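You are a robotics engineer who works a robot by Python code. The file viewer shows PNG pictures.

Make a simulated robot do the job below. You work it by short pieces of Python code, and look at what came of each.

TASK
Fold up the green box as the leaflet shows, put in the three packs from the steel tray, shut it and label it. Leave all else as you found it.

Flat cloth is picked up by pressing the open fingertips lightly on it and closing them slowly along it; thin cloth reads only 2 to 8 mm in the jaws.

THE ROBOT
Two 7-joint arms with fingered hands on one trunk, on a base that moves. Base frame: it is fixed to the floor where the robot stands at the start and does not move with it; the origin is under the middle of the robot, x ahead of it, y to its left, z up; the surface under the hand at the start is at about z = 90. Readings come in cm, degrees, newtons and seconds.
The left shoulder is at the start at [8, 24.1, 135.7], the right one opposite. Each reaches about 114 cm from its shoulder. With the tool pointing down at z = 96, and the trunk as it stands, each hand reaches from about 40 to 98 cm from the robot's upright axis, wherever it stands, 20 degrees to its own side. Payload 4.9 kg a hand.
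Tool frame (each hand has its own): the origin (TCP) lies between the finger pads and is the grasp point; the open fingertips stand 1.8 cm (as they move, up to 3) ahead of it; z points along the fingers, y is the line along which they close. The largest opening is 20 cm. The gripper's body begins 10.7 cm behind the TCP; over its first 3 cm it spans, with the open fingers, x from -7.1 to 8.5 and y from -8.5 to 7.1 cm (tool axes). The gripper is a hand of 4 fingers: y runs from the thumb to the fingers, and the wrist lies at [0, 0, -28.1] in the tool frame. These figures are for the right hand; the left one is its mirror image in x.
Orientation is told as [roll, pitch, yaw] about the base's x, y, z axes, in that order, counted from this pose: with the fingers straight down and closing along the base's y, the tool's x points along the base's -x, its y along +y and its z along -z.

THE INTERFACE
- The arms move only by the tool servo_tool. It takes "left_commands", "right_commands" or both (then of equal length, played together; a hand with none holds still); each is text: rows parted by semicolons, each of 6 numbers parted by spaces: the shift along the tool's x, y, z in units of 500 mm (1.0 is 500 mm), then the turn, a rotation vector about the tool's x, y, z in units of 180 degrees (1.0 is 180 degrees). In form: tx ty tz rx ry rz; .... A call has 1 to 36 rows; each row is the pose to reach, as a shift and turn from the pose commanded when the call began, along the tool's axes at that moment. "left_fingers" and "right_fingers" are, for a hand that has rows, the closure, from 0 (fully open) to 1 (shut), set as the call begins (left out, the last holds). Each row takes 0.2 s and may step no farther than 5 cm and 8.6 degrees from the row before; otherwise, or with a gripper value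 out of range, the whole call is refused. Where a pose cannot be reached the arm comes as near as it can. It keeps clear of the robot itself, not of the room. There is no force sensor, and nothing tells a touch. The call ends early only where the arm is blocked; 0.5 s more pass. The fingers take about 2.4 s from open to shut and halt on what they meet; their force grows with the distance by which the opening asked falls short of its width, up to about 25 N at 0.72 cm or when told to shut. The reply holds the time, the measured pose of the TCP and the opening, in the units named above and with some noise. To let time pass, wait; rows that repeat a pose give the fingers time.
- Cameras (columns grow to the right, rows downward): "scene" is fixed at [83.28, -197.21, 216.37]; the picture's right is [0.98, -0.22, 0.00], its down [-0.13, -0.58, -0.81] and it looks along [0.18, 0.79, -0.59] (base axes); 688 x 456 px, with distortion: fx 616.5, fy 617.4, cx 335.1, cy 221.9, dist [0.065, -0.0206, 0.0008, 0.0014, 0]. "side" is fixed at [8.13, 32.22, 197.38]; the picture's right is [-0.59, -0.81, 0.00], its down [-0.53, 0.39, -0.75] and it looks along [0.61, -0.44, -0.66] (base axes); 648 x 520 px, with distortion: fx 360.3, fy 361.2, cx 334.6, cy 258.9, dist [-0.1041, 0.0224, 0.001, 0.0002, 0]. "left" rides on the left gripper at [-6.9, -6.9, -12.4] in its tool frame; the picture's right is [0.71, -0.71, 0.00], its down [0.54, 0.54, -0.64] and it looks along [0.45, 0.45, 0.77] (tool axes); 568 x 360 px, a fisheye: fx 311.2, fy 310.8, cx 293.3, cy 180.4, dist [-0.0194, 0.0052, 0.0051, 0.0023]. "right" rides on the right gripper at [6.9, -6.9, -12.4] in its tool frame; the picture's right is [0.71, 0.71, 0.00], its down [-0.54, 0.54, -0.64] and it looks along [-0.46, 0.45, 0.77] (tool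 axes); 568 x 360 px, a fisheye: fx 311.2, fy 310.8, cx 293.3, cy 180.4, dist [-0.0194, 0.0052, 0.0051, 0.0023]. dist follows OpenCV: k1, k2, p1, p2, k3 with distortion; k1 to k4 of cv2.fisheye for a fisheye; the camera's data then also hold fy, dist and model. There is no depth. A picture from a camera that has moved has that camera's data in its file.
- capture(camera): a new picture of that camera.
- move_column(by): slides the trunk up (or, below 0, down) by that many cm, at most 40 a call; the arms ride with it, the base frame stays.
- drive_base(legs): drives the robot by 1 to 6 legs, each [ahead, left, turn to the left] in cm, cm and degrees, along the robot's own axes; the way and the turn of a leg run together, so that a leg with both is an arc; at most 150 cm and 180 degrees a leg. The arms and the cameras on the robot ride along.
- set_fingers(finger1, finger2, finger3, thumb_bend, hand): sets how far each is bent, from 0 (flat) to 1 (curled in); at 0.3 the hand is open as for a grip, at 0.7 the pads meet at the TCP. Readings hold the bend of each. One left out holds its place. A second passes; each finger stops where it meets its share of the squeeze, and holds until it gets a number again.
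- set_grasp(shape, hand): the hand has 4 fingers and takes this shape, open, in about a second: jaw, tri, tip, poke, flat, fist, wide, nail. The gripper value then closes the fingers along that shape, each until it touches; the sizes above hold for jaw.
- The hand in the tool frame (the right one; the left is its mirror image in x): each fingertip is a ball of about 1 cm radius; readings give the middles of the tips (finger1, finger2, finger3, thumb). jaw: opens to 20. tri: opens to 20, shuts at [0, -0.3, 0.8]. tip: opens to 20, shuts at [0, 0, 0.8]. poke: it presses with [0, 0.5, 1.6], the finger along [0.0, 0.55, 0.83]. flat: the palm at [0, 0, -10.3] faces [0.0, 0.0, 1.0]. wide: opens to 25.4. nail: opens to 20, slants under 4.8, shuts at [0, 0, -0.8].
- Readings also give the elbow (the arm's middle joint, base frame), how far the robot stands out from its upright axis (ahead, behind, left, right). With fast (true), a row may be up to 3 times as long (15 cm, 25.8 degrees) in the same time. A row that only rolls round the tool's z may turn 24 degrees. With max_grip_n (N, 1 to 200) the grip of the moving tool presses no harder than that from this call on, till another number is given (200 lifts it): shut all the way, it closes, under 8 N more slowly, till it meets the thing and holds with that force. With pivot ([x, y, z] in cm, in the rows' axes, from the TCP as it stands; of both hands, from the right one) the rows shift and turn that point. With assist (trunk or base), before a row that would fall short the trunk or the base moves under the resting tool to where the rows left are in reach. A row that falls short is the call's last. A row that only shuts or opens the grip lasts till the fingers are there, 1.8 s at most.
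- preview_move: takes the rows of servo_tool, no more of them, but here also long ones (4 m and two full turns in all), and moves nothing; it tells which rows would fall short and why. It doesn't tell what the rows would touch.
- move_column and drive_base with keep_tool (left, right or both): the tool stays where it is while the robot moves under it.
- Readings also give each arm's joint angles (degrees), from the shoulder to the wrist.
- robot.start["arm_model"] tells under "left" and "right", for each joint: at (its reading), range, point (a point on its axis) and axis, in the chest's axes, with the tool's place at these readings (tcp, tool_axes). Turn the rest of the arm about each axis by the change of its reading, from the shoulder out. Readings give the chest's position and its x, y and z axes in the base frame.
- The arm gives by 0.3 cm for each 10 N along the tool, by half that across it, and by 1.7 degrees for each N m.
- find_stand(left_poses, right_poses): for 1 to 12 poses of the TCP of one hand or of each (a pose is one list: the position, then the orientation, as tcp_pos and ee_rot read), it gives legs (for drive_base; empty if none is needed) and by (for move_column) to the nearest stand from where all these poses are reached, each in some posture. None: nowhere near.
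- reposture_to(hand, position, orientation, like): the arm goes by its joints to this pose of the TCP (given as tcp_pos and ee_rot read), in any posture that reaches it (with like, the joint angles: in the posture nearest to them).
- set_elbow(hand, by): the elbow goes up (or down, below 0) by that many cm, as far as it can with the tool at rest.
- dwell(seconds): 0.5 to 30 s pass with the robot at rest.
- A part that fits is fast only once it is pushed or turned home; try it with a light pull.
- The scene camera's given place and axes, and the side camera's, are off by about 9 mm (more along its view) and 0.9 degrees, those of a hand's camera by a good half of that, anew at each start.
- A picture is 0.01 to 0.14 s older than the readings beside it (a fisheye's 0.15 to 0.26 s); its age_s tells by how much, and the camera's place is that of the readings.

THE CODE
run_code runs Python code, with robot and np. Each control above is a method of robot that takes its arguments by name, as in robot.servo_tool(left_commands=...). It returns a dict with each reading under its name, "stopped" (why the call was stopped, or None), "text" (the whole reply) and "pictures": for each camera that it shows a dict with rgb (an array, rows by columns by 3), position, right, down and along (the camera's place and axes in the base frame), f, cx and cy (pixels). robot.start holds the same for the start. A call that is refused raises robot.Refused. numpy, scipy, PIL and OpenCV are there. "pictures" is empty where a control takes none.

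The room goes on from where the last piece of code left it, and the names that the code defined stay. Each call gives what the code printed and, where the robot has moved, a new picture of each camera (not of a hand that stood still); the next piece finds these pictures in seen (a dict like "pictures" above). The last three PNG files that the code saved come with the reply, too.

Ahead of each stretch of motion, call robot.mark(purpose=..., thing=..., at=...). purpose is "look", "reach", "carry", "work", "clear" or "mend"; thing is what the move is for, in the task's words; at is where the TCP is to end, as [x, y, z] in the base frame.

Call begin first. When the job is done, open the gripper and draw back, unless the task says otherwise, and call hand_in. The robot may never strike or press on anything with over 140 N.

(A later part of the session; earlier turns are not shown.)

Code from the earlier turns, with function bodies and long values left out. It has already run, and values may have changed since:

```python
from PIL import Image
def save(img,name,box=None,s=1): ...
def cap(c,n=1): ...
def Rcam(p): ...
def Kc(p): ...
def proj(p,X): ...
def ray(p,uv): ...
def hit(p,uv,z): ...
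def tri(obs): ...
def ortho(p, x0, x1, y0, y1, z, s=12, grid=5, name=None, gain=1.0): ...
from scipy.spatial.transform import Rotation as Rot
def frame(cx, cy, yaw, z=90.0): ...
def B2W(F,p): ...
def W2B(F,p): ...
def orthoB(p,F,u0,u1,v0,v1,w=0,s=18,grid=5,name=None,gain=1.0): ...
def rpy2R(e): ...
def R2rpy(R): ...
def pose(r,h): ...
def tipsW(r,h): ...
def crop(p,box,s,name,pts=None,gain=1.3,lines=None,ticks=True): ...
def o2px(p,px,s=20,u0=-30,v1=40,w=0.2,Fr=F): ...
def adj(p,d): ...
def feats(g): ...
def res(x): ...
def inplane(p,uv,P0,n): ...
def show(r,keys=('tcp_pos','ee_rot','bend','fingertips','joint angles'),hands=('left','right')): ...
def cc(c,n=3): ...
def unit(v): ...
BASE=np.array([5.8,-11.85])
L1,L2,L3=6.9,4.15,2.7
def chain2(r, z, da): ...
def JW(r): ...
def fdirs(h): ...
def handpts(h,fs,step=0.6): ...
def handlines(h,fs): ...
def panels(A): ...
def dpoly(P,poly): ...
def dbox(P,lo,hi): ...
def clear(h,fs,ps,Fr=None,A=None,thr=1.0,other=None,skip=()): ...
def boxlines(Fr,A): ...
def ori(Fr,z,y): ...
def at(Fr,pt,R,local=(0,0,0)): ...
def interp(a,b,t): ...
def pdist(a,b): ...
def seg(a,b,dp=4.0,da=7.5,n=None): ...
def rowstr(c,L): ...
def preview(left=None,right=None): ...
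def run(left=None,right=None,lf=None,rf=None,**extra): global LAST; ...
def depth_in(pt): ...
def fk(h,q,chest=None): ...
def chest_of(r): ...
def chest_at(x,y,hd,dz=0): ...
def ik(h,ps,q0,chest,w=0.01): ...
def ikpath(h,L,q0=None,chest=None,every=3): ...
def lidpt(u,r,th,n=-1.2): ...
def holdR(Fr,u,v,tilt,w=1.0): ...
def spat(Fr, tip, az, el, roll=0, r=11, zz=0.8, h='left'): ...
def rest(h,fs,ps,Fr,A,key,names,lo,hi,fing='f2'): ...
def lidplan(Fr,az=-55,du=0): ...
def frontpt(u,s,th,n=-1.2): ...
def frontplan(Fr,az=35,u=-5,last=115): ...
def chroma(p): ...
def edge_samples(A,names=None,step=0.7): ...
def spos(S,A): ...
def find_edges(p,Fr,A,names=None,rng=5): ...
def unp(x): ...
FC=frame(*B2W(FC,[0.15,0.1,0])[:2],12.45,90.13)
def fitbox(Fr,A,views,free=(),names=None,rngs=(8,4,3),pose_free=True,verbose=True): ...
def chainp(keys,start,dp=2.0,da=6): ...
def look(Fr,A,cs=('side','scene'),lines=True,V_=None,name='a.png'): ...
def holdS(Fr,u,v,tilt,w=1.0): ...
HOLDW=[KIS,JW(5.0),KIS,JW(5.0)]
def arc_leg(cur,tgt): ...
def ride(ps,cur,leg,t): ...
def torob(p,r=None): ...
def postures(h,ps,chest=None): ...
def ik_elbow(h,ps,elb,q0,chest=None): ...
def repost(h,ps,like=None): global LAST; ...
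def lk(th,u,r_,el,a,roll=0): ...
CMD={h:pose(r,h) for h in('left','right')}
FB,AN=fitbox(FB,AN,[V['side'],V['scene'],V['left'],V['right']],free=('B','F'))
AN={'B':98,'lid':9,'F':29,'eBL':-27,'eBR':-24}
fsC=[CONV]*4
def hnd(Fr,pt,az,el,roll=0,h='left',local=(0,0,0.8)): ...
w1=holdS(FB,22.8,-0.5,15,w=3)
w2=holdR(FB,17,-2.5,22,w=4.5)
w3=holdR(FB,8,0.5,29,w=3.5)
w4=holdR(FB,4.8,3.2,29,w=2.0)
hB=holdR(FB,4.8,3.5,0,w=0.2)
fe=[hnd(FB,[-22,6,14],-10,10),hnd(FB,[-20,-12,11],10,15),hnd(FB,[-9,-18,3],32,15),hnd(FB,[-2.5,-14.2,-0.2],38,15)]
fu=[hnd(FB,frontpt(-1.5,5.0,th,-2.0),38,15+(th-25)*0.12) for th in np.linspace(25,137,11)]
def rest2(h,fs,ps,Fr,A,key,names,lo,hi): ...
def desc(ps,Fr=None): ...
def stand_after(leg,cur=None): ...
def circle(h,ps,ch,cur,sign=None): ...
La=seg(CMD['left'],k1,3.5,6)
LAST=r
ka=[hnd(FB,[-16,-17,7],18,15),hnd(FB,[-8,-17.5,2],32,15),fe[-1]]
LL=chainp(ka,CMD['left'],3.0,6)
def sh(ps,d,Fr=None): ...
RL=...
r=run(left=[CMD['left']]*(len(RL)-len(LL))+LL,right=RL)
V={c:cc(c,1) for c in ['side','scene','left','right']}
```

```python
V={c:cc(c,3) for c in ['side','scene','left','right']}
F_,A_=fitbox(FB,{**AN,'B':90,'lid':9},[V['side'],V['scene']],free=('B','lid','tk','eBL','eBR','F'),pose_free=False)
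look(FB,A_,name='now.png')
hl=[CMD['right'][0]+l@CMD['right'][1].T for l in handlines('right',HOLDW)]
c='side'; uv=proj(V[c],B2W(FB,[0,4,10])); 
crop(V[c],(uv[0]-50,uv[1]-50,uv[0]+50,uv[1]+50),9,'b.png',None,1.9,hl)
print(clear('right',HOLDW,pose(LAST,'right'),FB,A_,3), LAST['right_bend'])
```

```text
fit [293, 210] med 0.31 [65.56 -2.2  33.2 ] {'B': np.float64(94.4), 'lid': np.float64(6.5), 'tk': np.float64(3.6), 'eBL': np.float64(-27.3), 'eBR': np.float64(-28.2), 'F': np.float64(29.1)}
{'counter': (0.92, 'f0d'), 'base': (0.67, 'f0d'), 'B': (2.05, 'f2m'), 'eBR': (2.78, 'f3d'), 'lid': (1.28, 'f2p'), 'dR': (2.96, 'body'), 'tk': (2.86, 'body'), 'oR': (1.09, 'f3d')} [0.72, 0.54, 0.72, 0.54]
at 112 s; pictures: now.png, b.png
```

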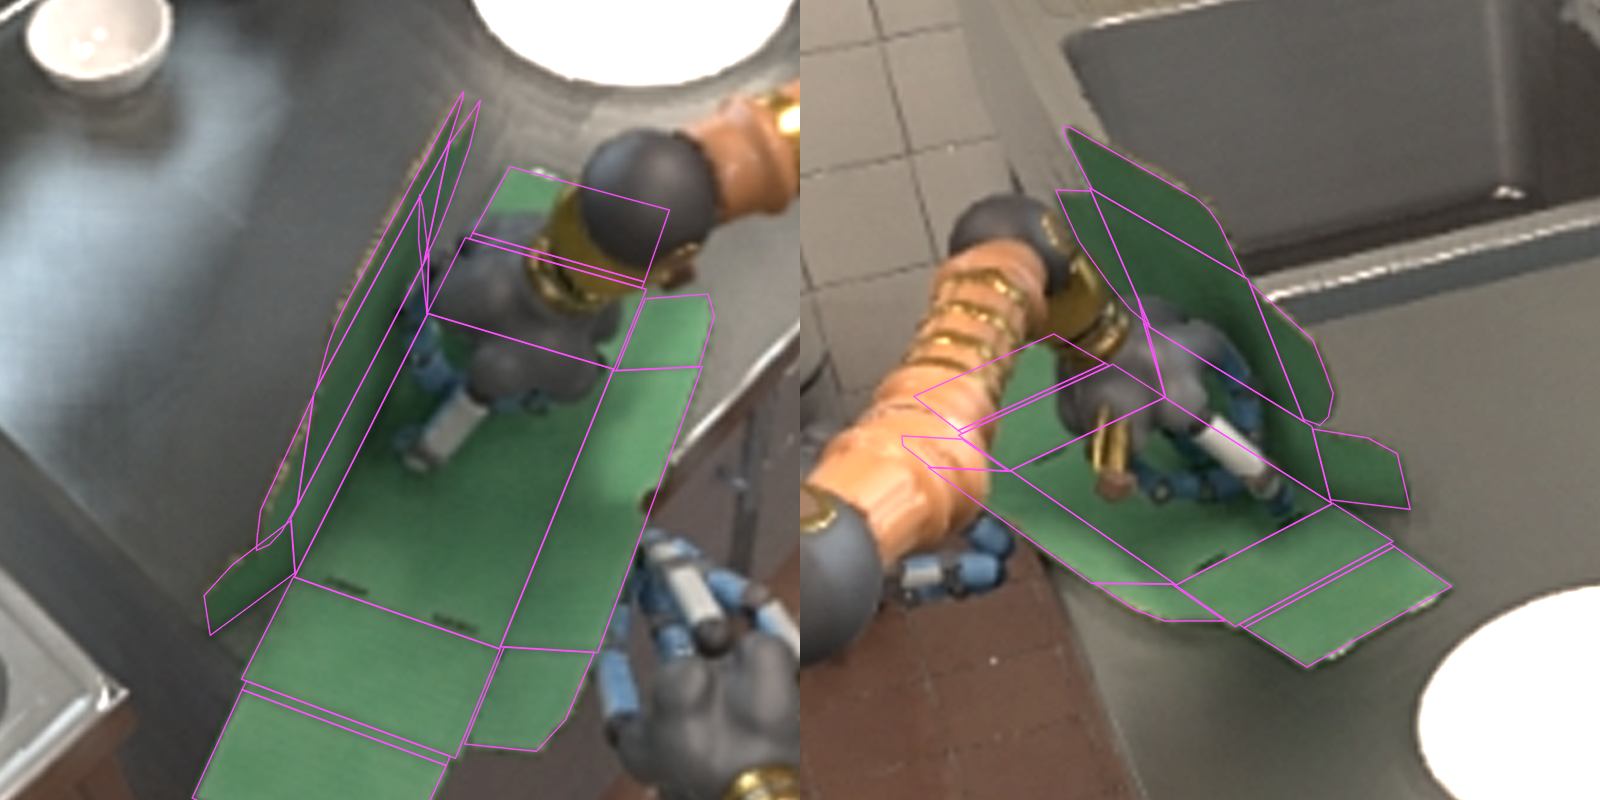

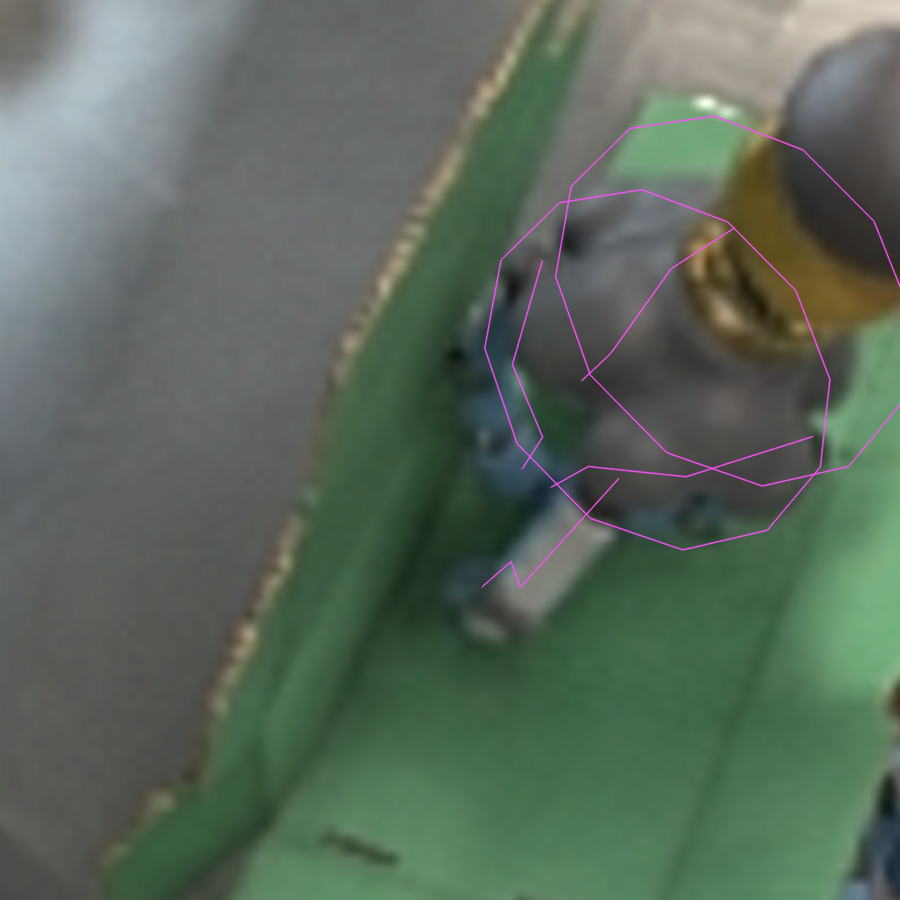

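```python
def hlines(h,fs,r=None):
    ps=pose(r or LAST,h); return [ps[0]+l@ps[1].T for l in handlines(h,fs)]
ims=[]
for c in('side','scene'):
    row=[]
    for h,fs in(('right',HOLDW),('left',fsC)):
        ps=pose(LAST,h); uv=proj(V[c],ps[0]-6*ps[1][:,2])
        row.append(crop(V[c],(uv[0]-35,uv[1]-35,uv[0]+35,uv[1]+35),10.01,None,list(tipsW(LAST,h))+[ps[0]-28.1*ps[1][:,2]],1.9,hlines(h,fs)[:4])[:700,:700])
    ims.append(np.hstack(row))
Image.fromarray(np.vstack(ims)).save('a.png')
a=crop(V['right'],(0,0,568,360),1.5,None,list(tipsW(LAST,'right')),1.7,boxlines(FB,A_)+hlines('right',HOLDW)[:4])
b=crop(V['left'],(0,0,568,360),1.5,None,list(tipsW(LAST,'right')),1.7,boxlines(FB,A_)+hlines('right',HOLDW)[:4]+hlines('left',fsC)[:4])
Image.fromarray(np.hstack([a,b])).save('b.png')
print(BASE,L1,L2,L3)
```

```text
[  5.8  -11.85] 6.9 4.15 2.7
at 112 s; pictures: a.png, b.png
```

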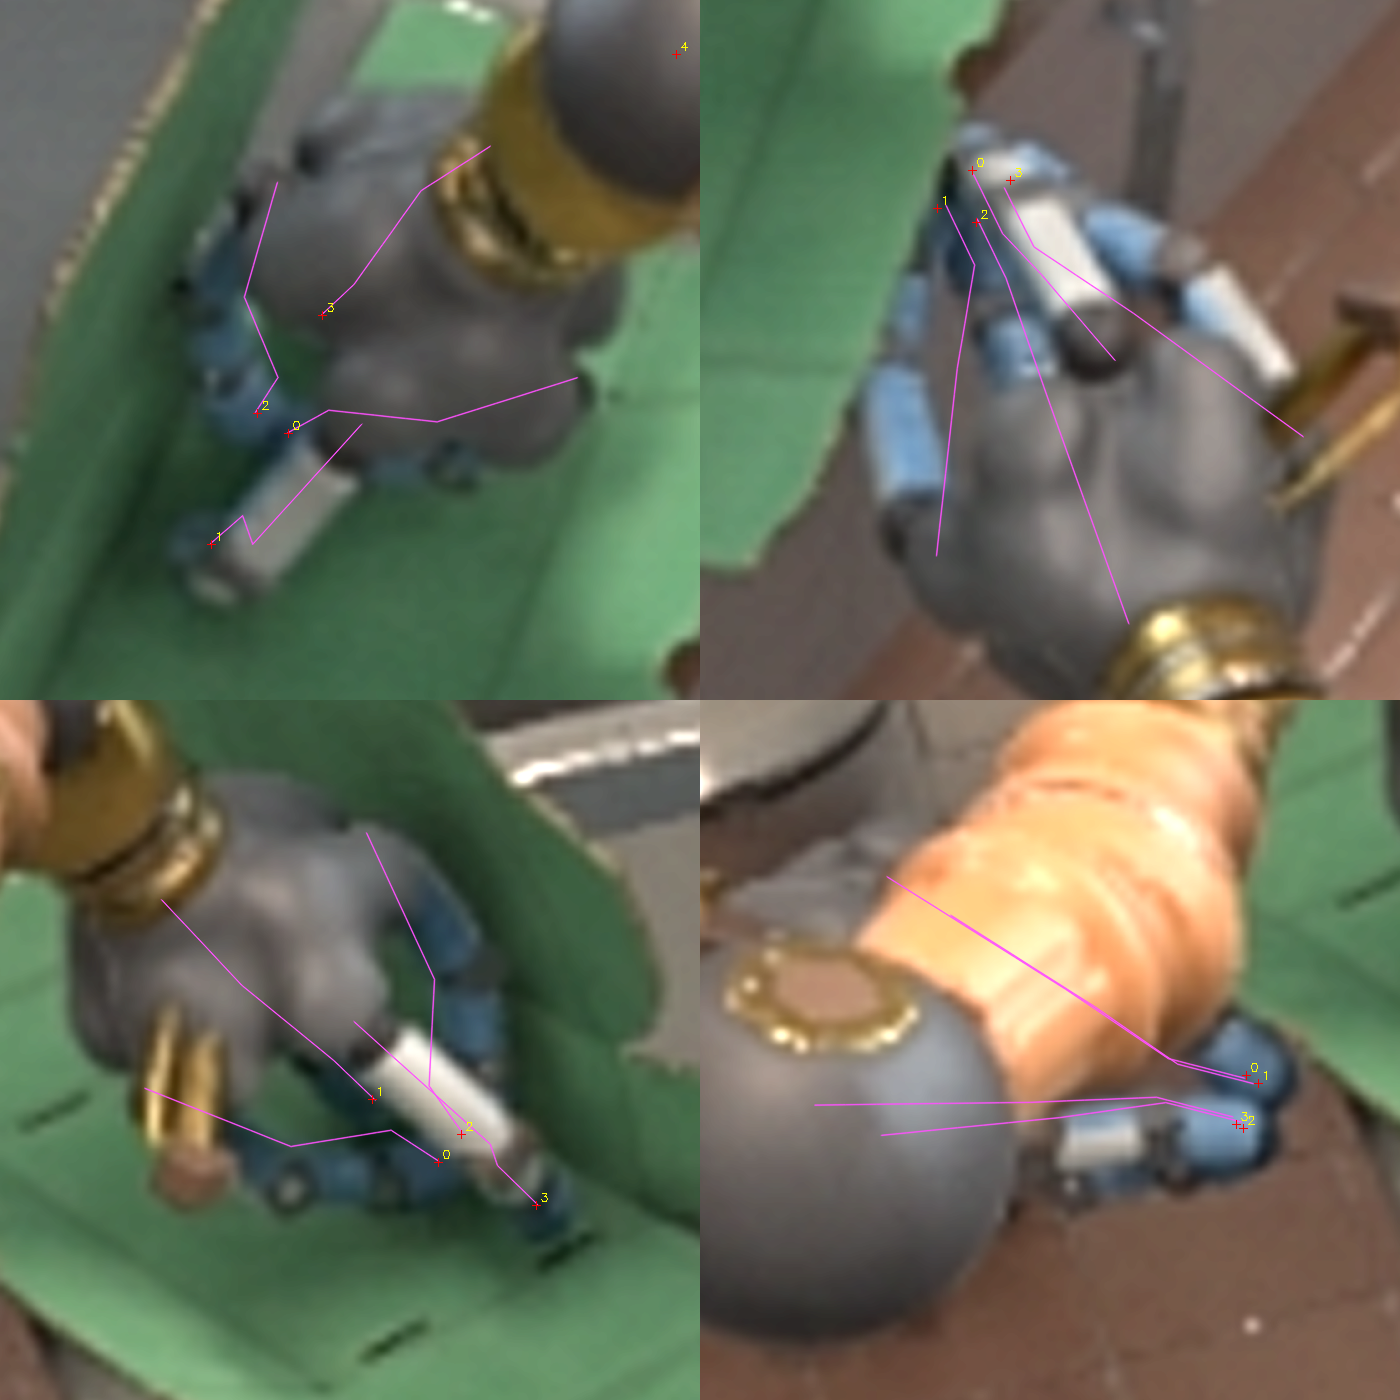

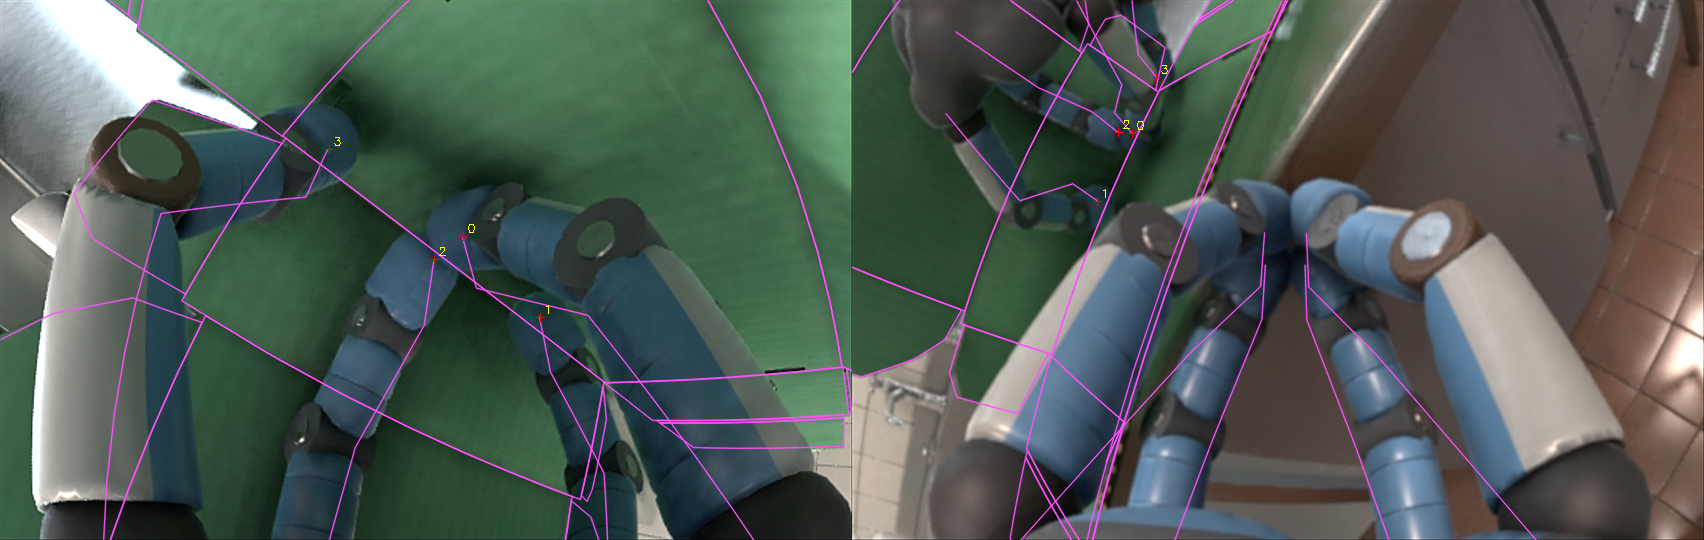

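```python
def joint_rz(h,i,px,off=1.0,Vv=None,r=None):
    p=(Vv or V)[h]; ps=pose(r or LAST,h); d=fdirs(h)[i]; n=np.cross([0,0,1.],d)
    o=(np.array(p['position'])-ps[0])@ps[1]; 
    rr=ray(p,px); rr=rr[1] if isinstance(rr,tuple) else rr
    dv=np.asarray(rr).reshape(-1)[:3]@ps[1]
    s=np.sign(o@n); t=(s*off-o@n)/(dv@n); X=o+t*dv; return np.round([X@d,X[2]],2)
for off in(0.8,1.0,1.2):
    print('off',off)
    for i,nm,px in[(3,'PIP',(150,150)),(3,'DIP',(292,150)),(0,'PIP',(595,238)),(0,'DIP',(497,210)),(2,'PIP',(300,440)),(2,'DIP',(362,322)),(1,'PIP',(625,465)),(1,'DIP',(580,370))]:
        print(' R',i,nm,joint_rz('right',i,np.array(px)/1.5,off),end='')
    print()
    for i,nm,px in[(0,'PIP',(1160,235)),(0,'DIP',(1245,208)),(3,'PIP',(1428,235)),(3,'DIP',(1320,218)),(1,'PIP',(1168,418)),(1,'DIP',(1213,313)),(2,'PIP',(1415,417)),(2,'DIP',(1378,315))]:
        print(' L',i,nm,joint_rz('left',i,(np.array(px)-[852,0])/1.5,off),end='')
    print()
print(LAST['left_fingertips'],LAST['right_fingertips'])
```

```text
off 0.8
 R 3 PIP [ 8.36 -4.84] R 3 DIP [ 6.   -1.84] R 0 PIP [ 4.85 -4.33] R 0 DIP [ 2.66 -0.97] R 2 PIP [ 5.88 -4.63] R 2 DIP [ 3.16 -1.2 ] R 1 PIP [ 7.67 -5.18] R 1 DIP [ 5.74 -1.95]
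 L 0 PIP [ 4.75 -3.76] L 0 DIP [ 2.51 -0.22] L 3 PIP [ 5.2  -4.08] L 3 DIP [ 2.28 -0.48] L 1 PIP [ 4.26 -4.64] L 1 DIP [ 2.59 -1.14] L 2 PIP [ 5.47 -4.02] L 2 DIP [ 4.13 -0.11]
off 1.0
 R 3 PIP [ 8.3  -5.08] R 3 DIP [ 6.02 -2.19] R 0 PIP [ 4.9  -4.58] R 0 DIP [ 2.79 -1.33] R 2 PIP [ 5.46 -4.87] R 2 DIP [ 2.84 -1.55] R 1 PIP [ 7.16 -5.41] R 1 DIP [ 5.3  -2.29]
 L 0 PIP [ 4.82 -4.02] L 0 DIP [ 2.65 -0.6 ] L 3 PIP [ 5.26 -4.33] L 3 DIP [ 2.43 -0.85] L 1 PIP [ 3.89 -4.87] L 1 DIP [ 2.28 -1.49] L 2 PIP [ 5.07 -4.27] L 2 DIP [ 3.78 -0.49]
off 1.2
 R 3 PIP [ 8.25 -5.31] R 3 DIP [ 6.05 -2.53] R 0 PIP [ 4.96 -4.82] R 0 DIP [ 2.91 -1.69] R 2 PIP [ 5.05 -5.1 ] R 2 DIP [ 2.51 -1.9 ] R 1 PIP [ 6.66 -5.63] R 1 DIP [ 4.86 -2.63]
 L 0 PIP [ 4.89 -4.29] L 0 DIP [ 2.79 -0.97] L 3 PIP [ 5.32 -4.59] L 3 DIP [ 2.59 -1.22] L 1 PIP [ 3.53 -5.11] L 1 DIP [ 1.97 -1.84] L 2 PIP [ 4.68 -4.53] L 2 DIP [ 3.42 -0.86]
[[-1.13, 0.01, 0.84], [0.14, 1.25, 0.89], [1.28, 0.01, 0.88], [0.04, -1.3, 1.05]] [[0.72, -0.02, 0.48], [0.04, 5.04, 0.75], [-0.59, -0.02, 0.47], [0.03, -4.96, 0.79]]
at 112 s; pictures: none, as the robot has not moved
```

```python
BASE=np.array([5.6,-11.85]); L1,L2,L3=7.25,4.0,2.7
def JW(r): return (r,0.8,float(np.interp(r,[1.2,3,5,8,11],[45,34,24,10,-6])))
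CONV=(1.2,0.9,45); KIS=(0.66,0.48,52)
fsC=[CONV]*4; HOLDW=[KIS,JW(5),KIS,JW(5)]
a=crop(V['right'],(0,0,568,360),1.5,None,None,1.7,hlines('right',HOLDW)[:4])
b=crop(V['left'],(0,0,568,360),1.5,None,None,1.7,hlines('right',HOLDW)[:4]+hlines('left',fsC)[:4])
Image.fromarray(np.hstack([a,b])).save('b.png')
def wallang(h,fs,ps,Fr,A,key,names,rng):
    P,Rr,Lb=handpts(h,fs); B=W2B(Fr,ps[0]+P@ps[1].T); prev=None
    for th in rng:
        pl=panels({**A,key:th})
        for k in names:
            d=dpoly(B,pl[k])-Rr-0.13
            if d.min()<0: return prev,k,str(Lb[np.argmin(d)]),np.round(B[np.argmin(d)],1)
        prev=th
    return prev,None,None,None
print(clear('left',fsC,pose(LAST,'left'),FB,AN,2))
for tilt,v in[(0,3.5),(0,3),(6,3.8),(10,4.2)]:
    hh=holdR(FB,4.8,v,tilt,w=1.2)
    print(tilt,v,'F max',wallang('right',HOLDW,hh,FB,AN,'F',['F','eFR'],range(60,170)),'B',wallang('right',HOLDW,hh,FB,{'lid':0},'B',['B','lid'],range(30,120)))
hh=holdR(FB,4.8,3.5,0,w=1.2)
for ps in fu: print(desc(ps),wallang('left',fsC,ps,FB,AN,'F',['F','eFL'],range(175,20,-1)),clear('left',fsC,ps,FB,None,1,other=('right',HOLDW,hh)))
```

```text
{'F': (0.28, 'f0d'), 'eFL': (0.89, 'f1p')}
0 3.5 F max (139, 'F', 'f0m', array([ 4.8, -0.4,  5.2])) B (69, 'B', 'f2p', array([4.8, 8.3, 6.6]))
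0 3 F max (126, 'F', 'f0p', array([ 4.8, -1.8,  6.6])) B (73, 'B', 'f2p', array([4.8, 7.8, 6.6]))
6 3.8 F max (126, 'F', 'f0p', array([ 4.8, -1.5,  6.1])) B (72, 'B', 'f2p', array([4.8, 8. , 7.1]))
10 4.2 F max (125, 'F', 'f0p', array([ 4.8, -1.6,  6.3])) B (73, 'B', 'f2p', array([4.8, 8. , 7.4]))
tip [ -1.5 -12.5   0.3] az 38 el 15 y [-0.62  0.79 -0.  ] (43, 'F', 'f0m', array([ -2.6, -13.3,   4.1])) {'counter': (0.36, 'f1d')}
tip [ -1.5 -12.3   1.3] az 38 el 16 y [-0.62  0.79 -0.  ] (50, 'F', 'f0m', array([ -2.2, -12.8,   4.8])) {'counter': (0.86, 'f1d')}
tip [ -1.5 -12.    2.3] az 38 el 18 y [-0.62  0.79  0.  ] (56, 'F', 'f0m', array([ -2.1, -12.4,   5.8])) {}
tip [ -1.5 -11.4   3.2] az 38 el 19 y [-0.62  0.79  0.  ] (67, 'F', 'f1m', array([ -4.8, -10. ,   3.8])) {}
tip [ -1.5 -10.7   4. ] az 38 el 20 y [-0.62  0.79  0.  ] (78, 'F', 'f1m', array([-4.8, -9.3,  4.6])) {}
tip [-1.5 -9.9  4.6] az 38 el 22 y [-0.62  0.79  0.  ] (89, 'F', 'f1m', array([-4.7, -8.4,  5.3])) {}
tip [-1.5 -8.9  5.1] az 38 el 23 y [-0.62  0.79 -0.  ] (98, 'F', 'f1m', array([-4.7, -7.5,  5.8])) {}
tip [-1.5 -7.9  5.3] az 38 el 24 y [-0.62  0.79  0.  ] (108, 'F', 'f1m', array([-4.7, -6.5,  6.1])) {}
tip [-1.5 -6.8  5.4] az 38 el 26 y [-0.62  0.79 -0.  ] (117, 'F', 'f1m', array([-4.7, -5.4,  6.2])) {}
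tip [-1.5 -5.8  5.2] az 38 el 27 y [-0.62  0.79  0.  ] (126, 'F', 'f1d', array([-2.2, -4.8,  5.2])) {}
tip [-1.5 -4.8  4.9] az 38 el 28 y [-0.62  0.79  0.  ] (136, 'F', 'f1d', array([-2.2, -3.8,  4.8])) {}
at 112 s; pictures: b.png
```

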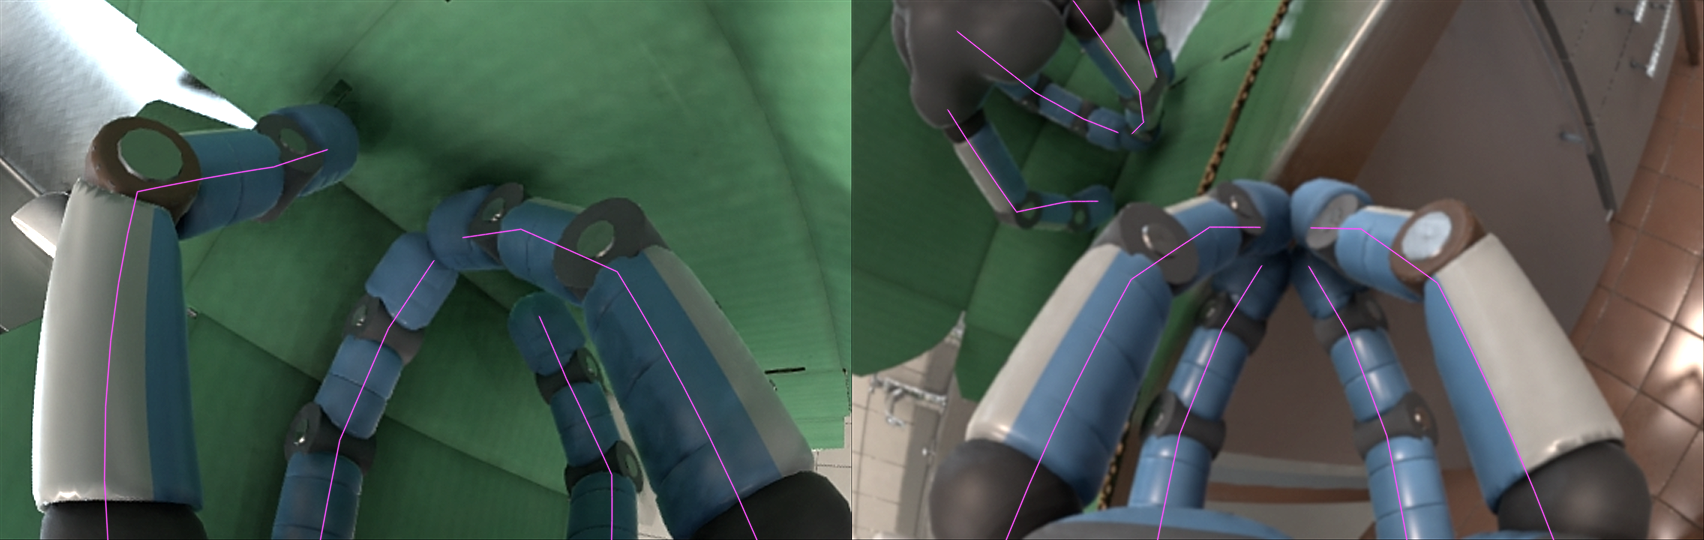

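```python
hB=holdR(FB,4.8,3.5,0,w=0.2)
RL=seg(CMD['right'],holdR(FB,4.8,3.3,27,w=0.75),0.7,7)+seg(holdR(FB,4.8,3.3,27,w=0.75),hB,2,4)
robot.mark(purpose="work",thing="hold green box base down",at=[float(x) for x in hB[0]])
r=run(right=RL); print(r['right_fingertips'],W2B(FB,tipsW(r,'right')))
V={c:cc(c,2) for c in ['side','scene','left','right']}
F_,A_=fitbox(FB,{**AN,'B':70,'lid':5},[V['side'],V['scene']],free=('B','lid','F'))
look(F_,A_,name='now.png')
```

```text
right err [0.1  0.29 0.91] 1.3 pos [71.21 -4.01 92.21] j [14.9, 75.2, -87.6, 63.8, 74.8, -84.5, -58.8]
[[0.84, -0.03, 0.53], [0.22, 4.99, 0.74], [-0.72, 0.01, 0.35], [-0.01, -4.79, 0.86]] [[ 4.65  2.91  1.36]
 [-0.38  3.49  1.16]
 [ 4.59  4.47  1.58]
 [ 9.4   3.81  1.06]]
fit [222, 195] med 0.26 [66.1  -1.7  34.02] {'B': np.float64(75.7), 'lid': np.float64(3.5), 'F': np.float64(28.3)}
at 114 s; pictures: scene, right, side, now.png
```

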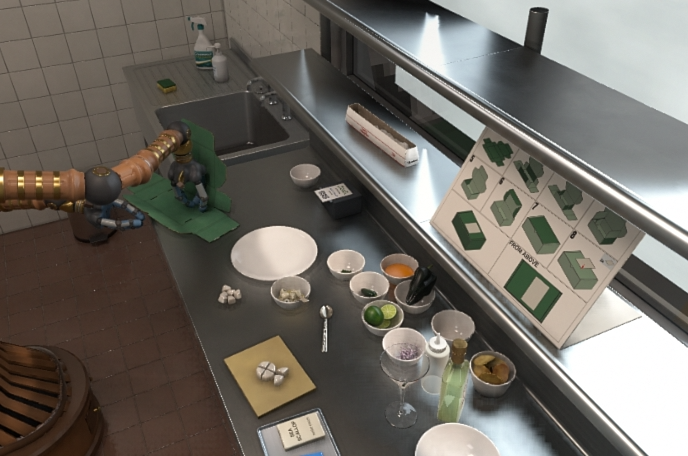

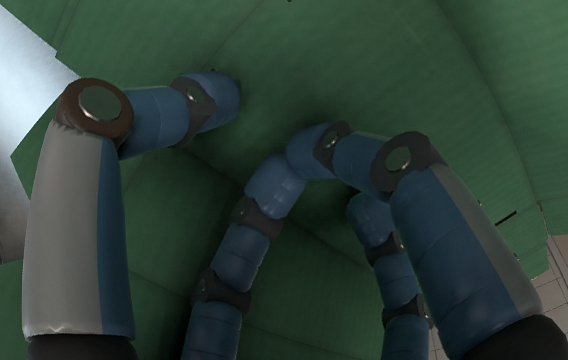

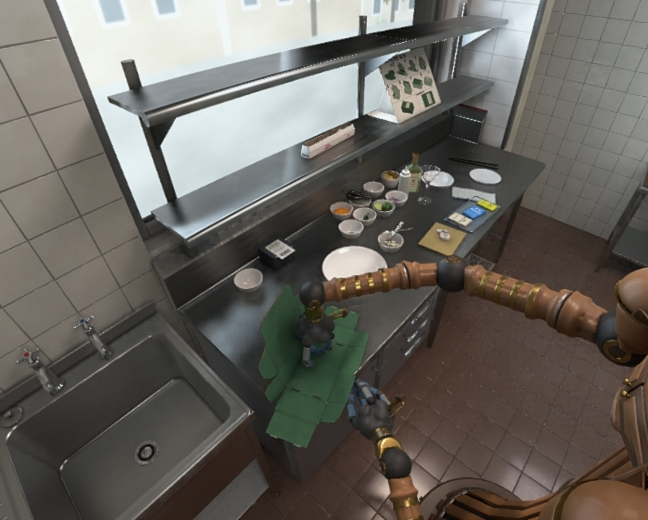

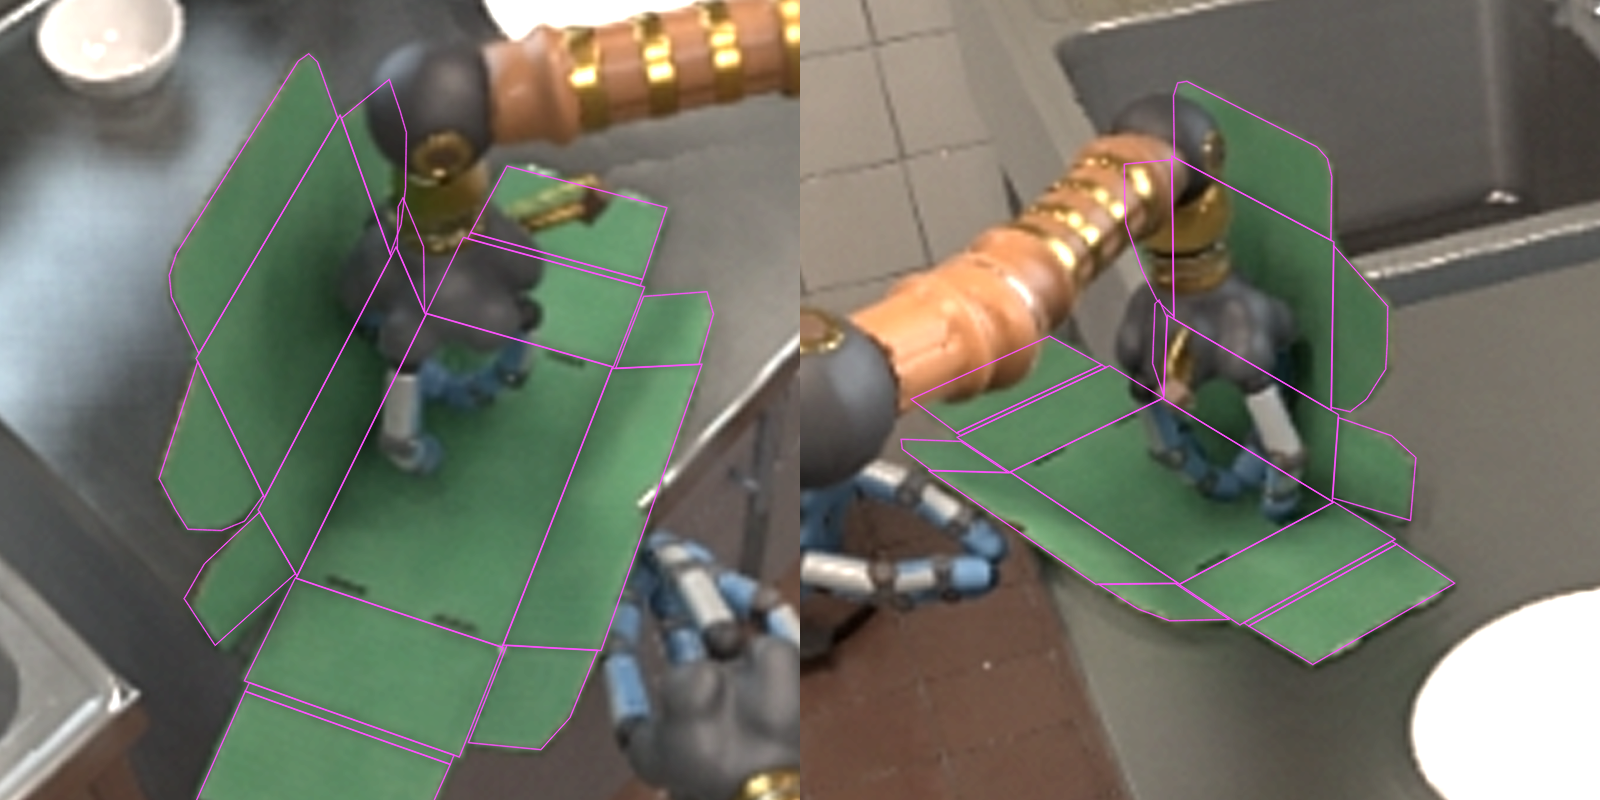

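```python
FB=F_; AN=A_
tR=W2B(FB,tipsW(LAST,'right')); print(tR, desc(CMD['right']), desc(CMD['left']))
print(W2B(FC,FB['o']))
def solve_n(mk,th,key,names,rng,lo=-6,hi=0,h='left',fs=None,A=None):
    # offset n at which the hand just touches the panel at angle th
    fs=fs or fsC; P,Rr,Lb=handpts(h,fs); pl=panels({**(A or AN),key:th})
    def g(n):
        ps=mk(n); B=W2B(FB,ps[0]+P@ps[1].T); return min((dpoly(B,pl[k])-Rr-0.13).min() for k in names)
    ns=np.arange(lo,hi,0.05)
    for n in ns:
        if g(n)<0: return n
    return hi
fu=[]
for th,u,az,el,s in[(33,-2.2,38,15,6.3),(44,-1.8,39,15,5.8),(56,-1.0,41,16,5.4),(68,0,43,18,5.2),(80,0.6,45,20,5.2),(92,1.0,47,22,5.2),(104,1.2,48,24,5.2),(115,1.2,49,26,5.1),(125,1.2,50,28,5.0),(131,1.2,50,29,5.0),(136,1.2,50,30,5.0)]:
    mk=lambda n:hnd(FB,frontpt(u,s,th,n),az,el)
    n=solve_n(mk,th,'F',['F','eFL'],None); ps=mk(n); fu.append(ps)
    print(th,round(n,2),desc(ps)[:40],wallang('left',fsC,ps,FB,AN,'F',['F','eFL'],range(175,20,-1)),clear('left',fsC,ps,FB,None,1.5,other=('right',HOLDW,pose(LAST,'right'))))
def rollabout(ps,axis_b,ang,local=(0,0,0.8),d=(0,0,0)):
    Rw=Rot.from_rotvec(FB['R']@np.array(axis_b,float)*np.radians(ang)).as_matrix(); c=ps[0]+ps[1]@np.array(local,float)
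    R=Rw@ps[1]; return (c-R@np.array(local,float)+FB['R']@np.array(d,float),R)
hB2=rollabout(CMD['right'],[-1,0,0],5,d=(0,0,-0.15)); print(desc(hB2))
m2=rollabout(pose(LAST,'right'),[-1,0,0],5)
print(wallang('right',HOLDW,pose(LAST,'right'),FB,AN,'F',['F','eFR'],range(60,170)),wallang('right',HOLDW,m2,FB,AN,'F',['F','eFR'],range(60,170)),wallang('right',HOLDW,m2,FB,{'lid':0},'B',['B','lid'],range(30,120)))
print(preview(left=fu))
```

```text
[[ 4.8   2.11  1.36]
 [-0.22  2.76  1.16]
 [ 4.76  3.67  1.58]
 [ 9.56  2.94  1.06]] tip [5.  2.7 0.2] az -101 el 90 y [-1.    0.01 -0.  ] tip [ -2.6 -14.9  -0.2] az 37 el 15 y [-0.6  0.8  0. ]
[18.75 10.83  0.17]
33 -2.95 tip [ -2.2 -14.    1. ] az 38 el 15 y [- (34, 'F', 'f0d', array([ -2.5, -14.2,   3.5])) {}
44 -2.7 tip [ -1.8 -13.1   2.1] az 39 el 15 y [- (45, 'F', 'f0d', array([ -2.1, -13.4,   4.6])) {'counter': (1.47, 'f2d')}
56 -2.45 tip [ -1.  -12.2   3.1] az 41 el 16 y [- (57, 'F', 'f1m', array([ -4.4, -10.9,   3.6])) {'counter': (1.32, 'f2d')}
68 -2.4 tip [  0.  -11.3   3.9] az 43 el 18 y [- (69, 'F', 'f1m', array([ -3.4, -10.2,   4.5])) {'counter': (1.47, 'f2d')}
80 -2.25 tip [  0.6 -10.2   4.7] az 45 el 20 y [- (81, 'F', 'f1m', array([-2.8, -9.2,  5.3])) {}
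92 -2.0 tip [ 1.  -8.9  5.3] az 47 el 22 y [-0.7 (93, 'F', 'f1m', array([-2.4, -8. ,  5.9])) {}
104 -2.0 tip [ 1.2 -7.8  5.5] az 48 el 24 y [-0.7 (105, 'F', 'f1d', array([ 0.4, -6.9,  5.5])) {}
115 -1.9 tip [ 1.2 -6.7  5.4] az 49 el 26 y [-0.7 (116, 'F', 'f1d', array([ 0.4, -5.8,  5.4])) {'hand': (3.11, 'f0d')}
125 -1.85 tip [ 1.2 -5.7  5.2] az 50 el 28 y [-0.7 (126, 'F', 'f1d', array([ 0.3, -4.9,  5.1])) {'hand': (2.41, 'f0d')}
131 -1.8 tip [ 1.2 -5.2  5. ] az 50 el 29 y [-0.7 (132, 'F', 'f1d', array([ 0.3, -4.3,  4.9])) {'hand': (2.02, 'f0d')}
136 -1.75 tip [ 1.2 -4.7  4.7] az 50 el 30 y [-0.7 (137, 'F', 'f1d', array([ 0.3, -3.9,  4.7])) {'hand': (1.75, 'f0d')}
tip [5.  2.7 0. ] az -90 el 85 y [-1.    0.01 -0.  ]
(122, 'F', 'f0p', array([ 4.7, -1.9,  6.5])) (135, 'F', 'f0m', array([ 4.7, -0.7,  5.3])) (69, 'B', 'f2p', array([4.8, 8.1, 6.2]))
every row is in reach
left fingertips at the last pose, as now bent (base frame): [[63.5, -5.6, 95.9], [63.0, -4.2, 94.9], [62.3, -5.4, 93.8], [62.9, -6.8, 94.9]]
at 114 s; pictures: scene, side
```

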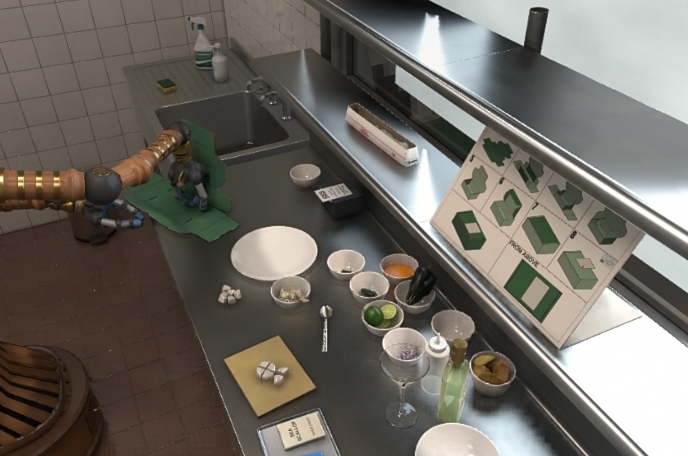

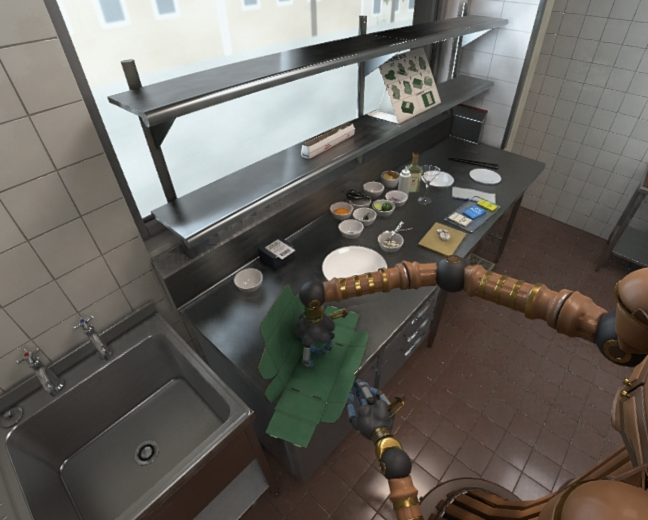

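```python
robot.mark(purpose="work",thing="fold front wall of green box",at=[float(x) for x in fu[-1][0]])
Rr1=[sh(CMD['right'],[0,0,-0.15])]
r=run(left=fu[:8],right=Rr1); print(r['left_bend'],W2B(FB,tipsW(r,'right')))
V={c:cc(c,2) for c in ['side','scene','left','right']}
F_,A_=fitbox(FB,{**AN,'F':114},[V['side'],V['scene']],free=('B','lid','F'))
look(F_,A_,name='now.png')
```

```text
left err [ 0.05 -0.15  0.  ] 0.4 pos [60.59 -6.49 96.08] j [83.8, -3.7, -104.0, 119.6, 1.2, -56.6, 85.0]
right err [0.08 0.14 1.08] 0.4 pos [71.19 -4.16 92.23] j [14.3, 75.3, -87.4, 62.7, 75.3, -85.3, -58.8]
[0.68, 0.68, 0.69, 0.7] [[ 4.81  2.22  1.52]
 [-0.05  2.81  1.02]
 [ 4.88  3.56  1.59]
 [ 9.7   2.77  1.15]]
fit [230, 200] med 0.33 [66.18 -1.69 33.79] {'B': np.float64(76.7), 'lid': np.float64(4.7), 'F': np.float64(125.7)}
at 117 s; pictures: scene, left, side, now.png
```

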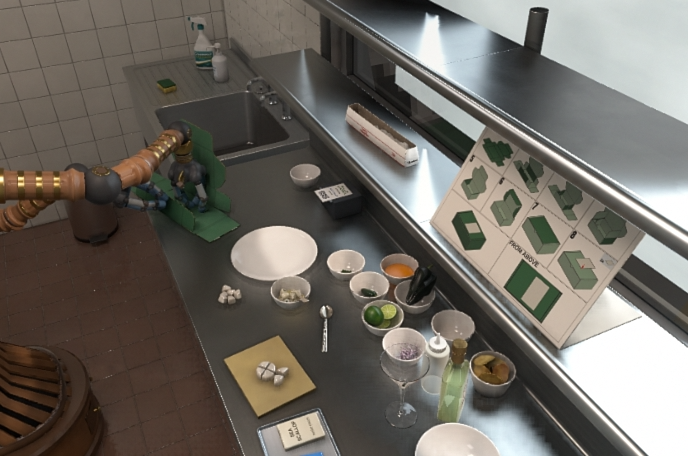

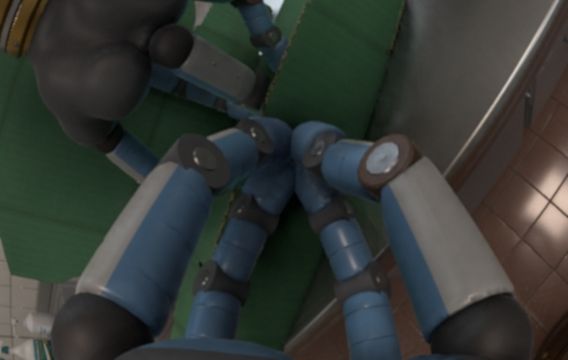

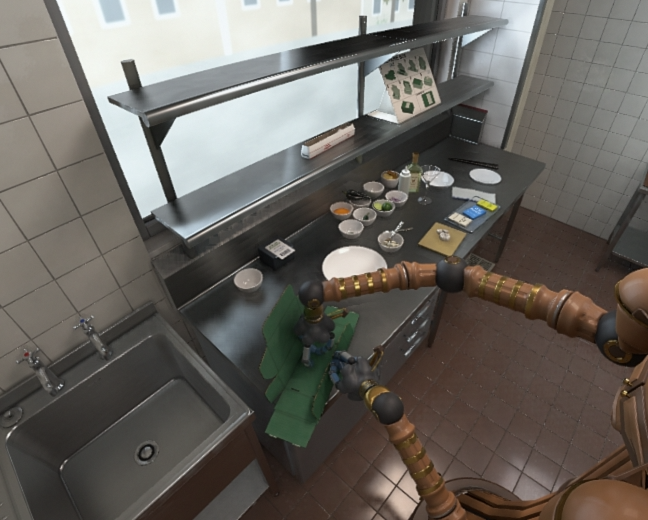

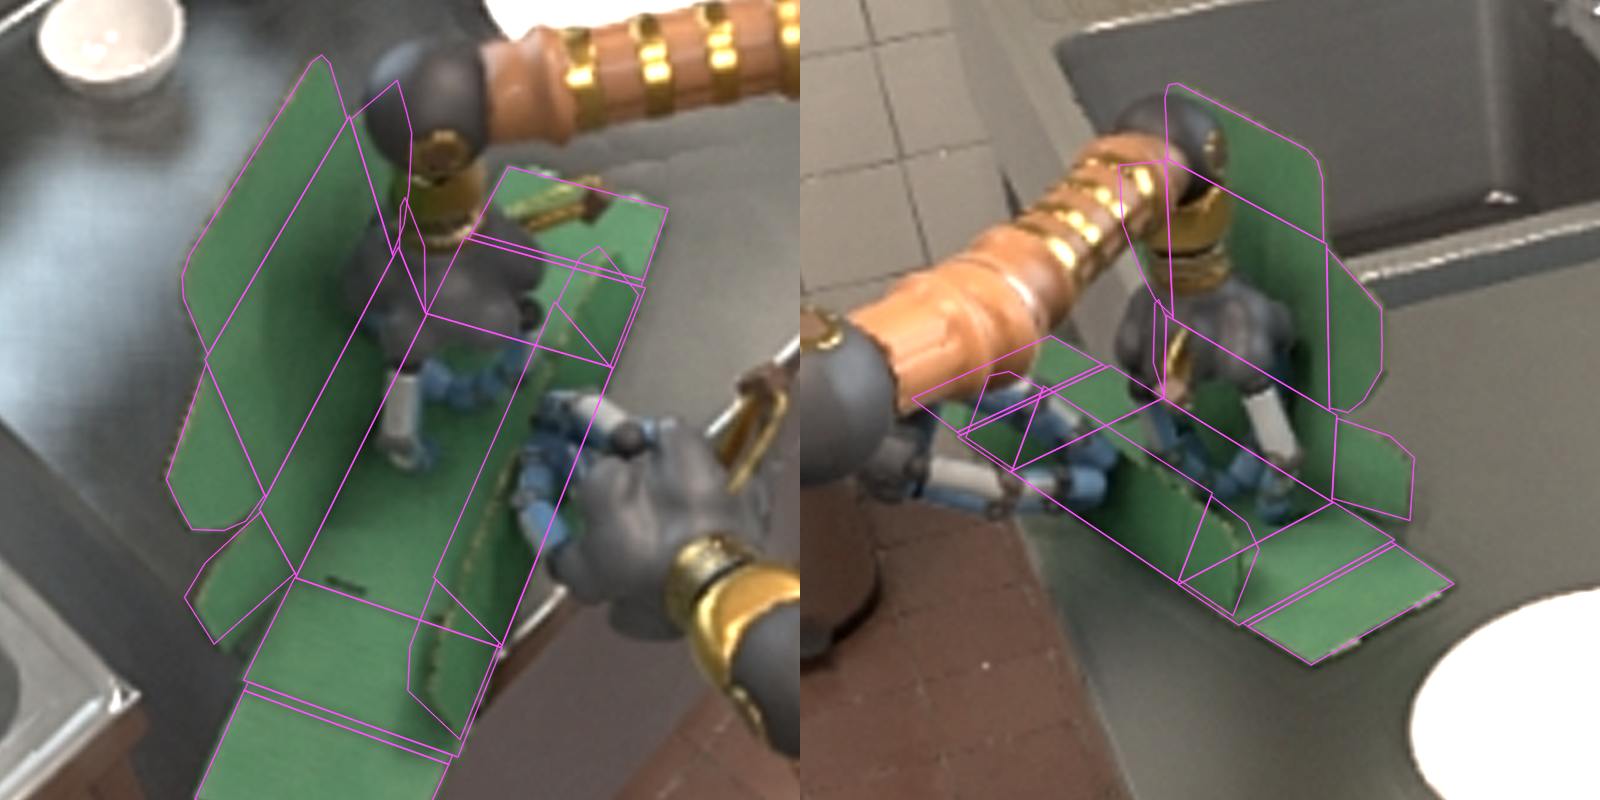

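```python
r0=CMD['right']; r1=rollabout(r0,[-1,0,0],5.5)
r=run(left=fu[8:],right=seg(r0,r1,n=2)); print(r['left_bend'],r['right_bend'],W2B(FB,tipsW(r,'right')))
V={c:cc(c,2) for c in ['side','scene','left','right']}
A_={**AN,'F':135,'B':72}
look(FB,A_,name='now.png')
a=crop(V['right'],(0,0,568,360),1.5,None,None,1.7,boxlines(FB,A_))
b=crop(V['left'],(0,0,568,360),1.5,None,None,1.7,boxlines(FB,A_))
Image.fromarray(np.hstack([a,b])).save('b.png')
```

```text
left err [-0.36 -0.37  0.08] 0.4 pos [61.82 -5.63 95.51] j [91.6, -13.2, -105.5, 117.5, 0.0, -62.2, 75.0]
right err [0.02 0.19 0.93] 1.3 pos [71.2  -4.07 92.08] j [10.4, 75.7, -86.1, 54.4, 78.5, -88.5, -63.6]
[0.68, 0.7, 0.69, 0.7] [0.72, 0.55, 0.72, 0.53] [[ 4.73  2.25  1.42]
 [-0.06  3.17  1.1 ]
 [ 4.81  3.59  1.38]
 [ 9.64  2.87  1.15]]
at 118 s; pictures: scene, right, left, side, now.png, b.png
```

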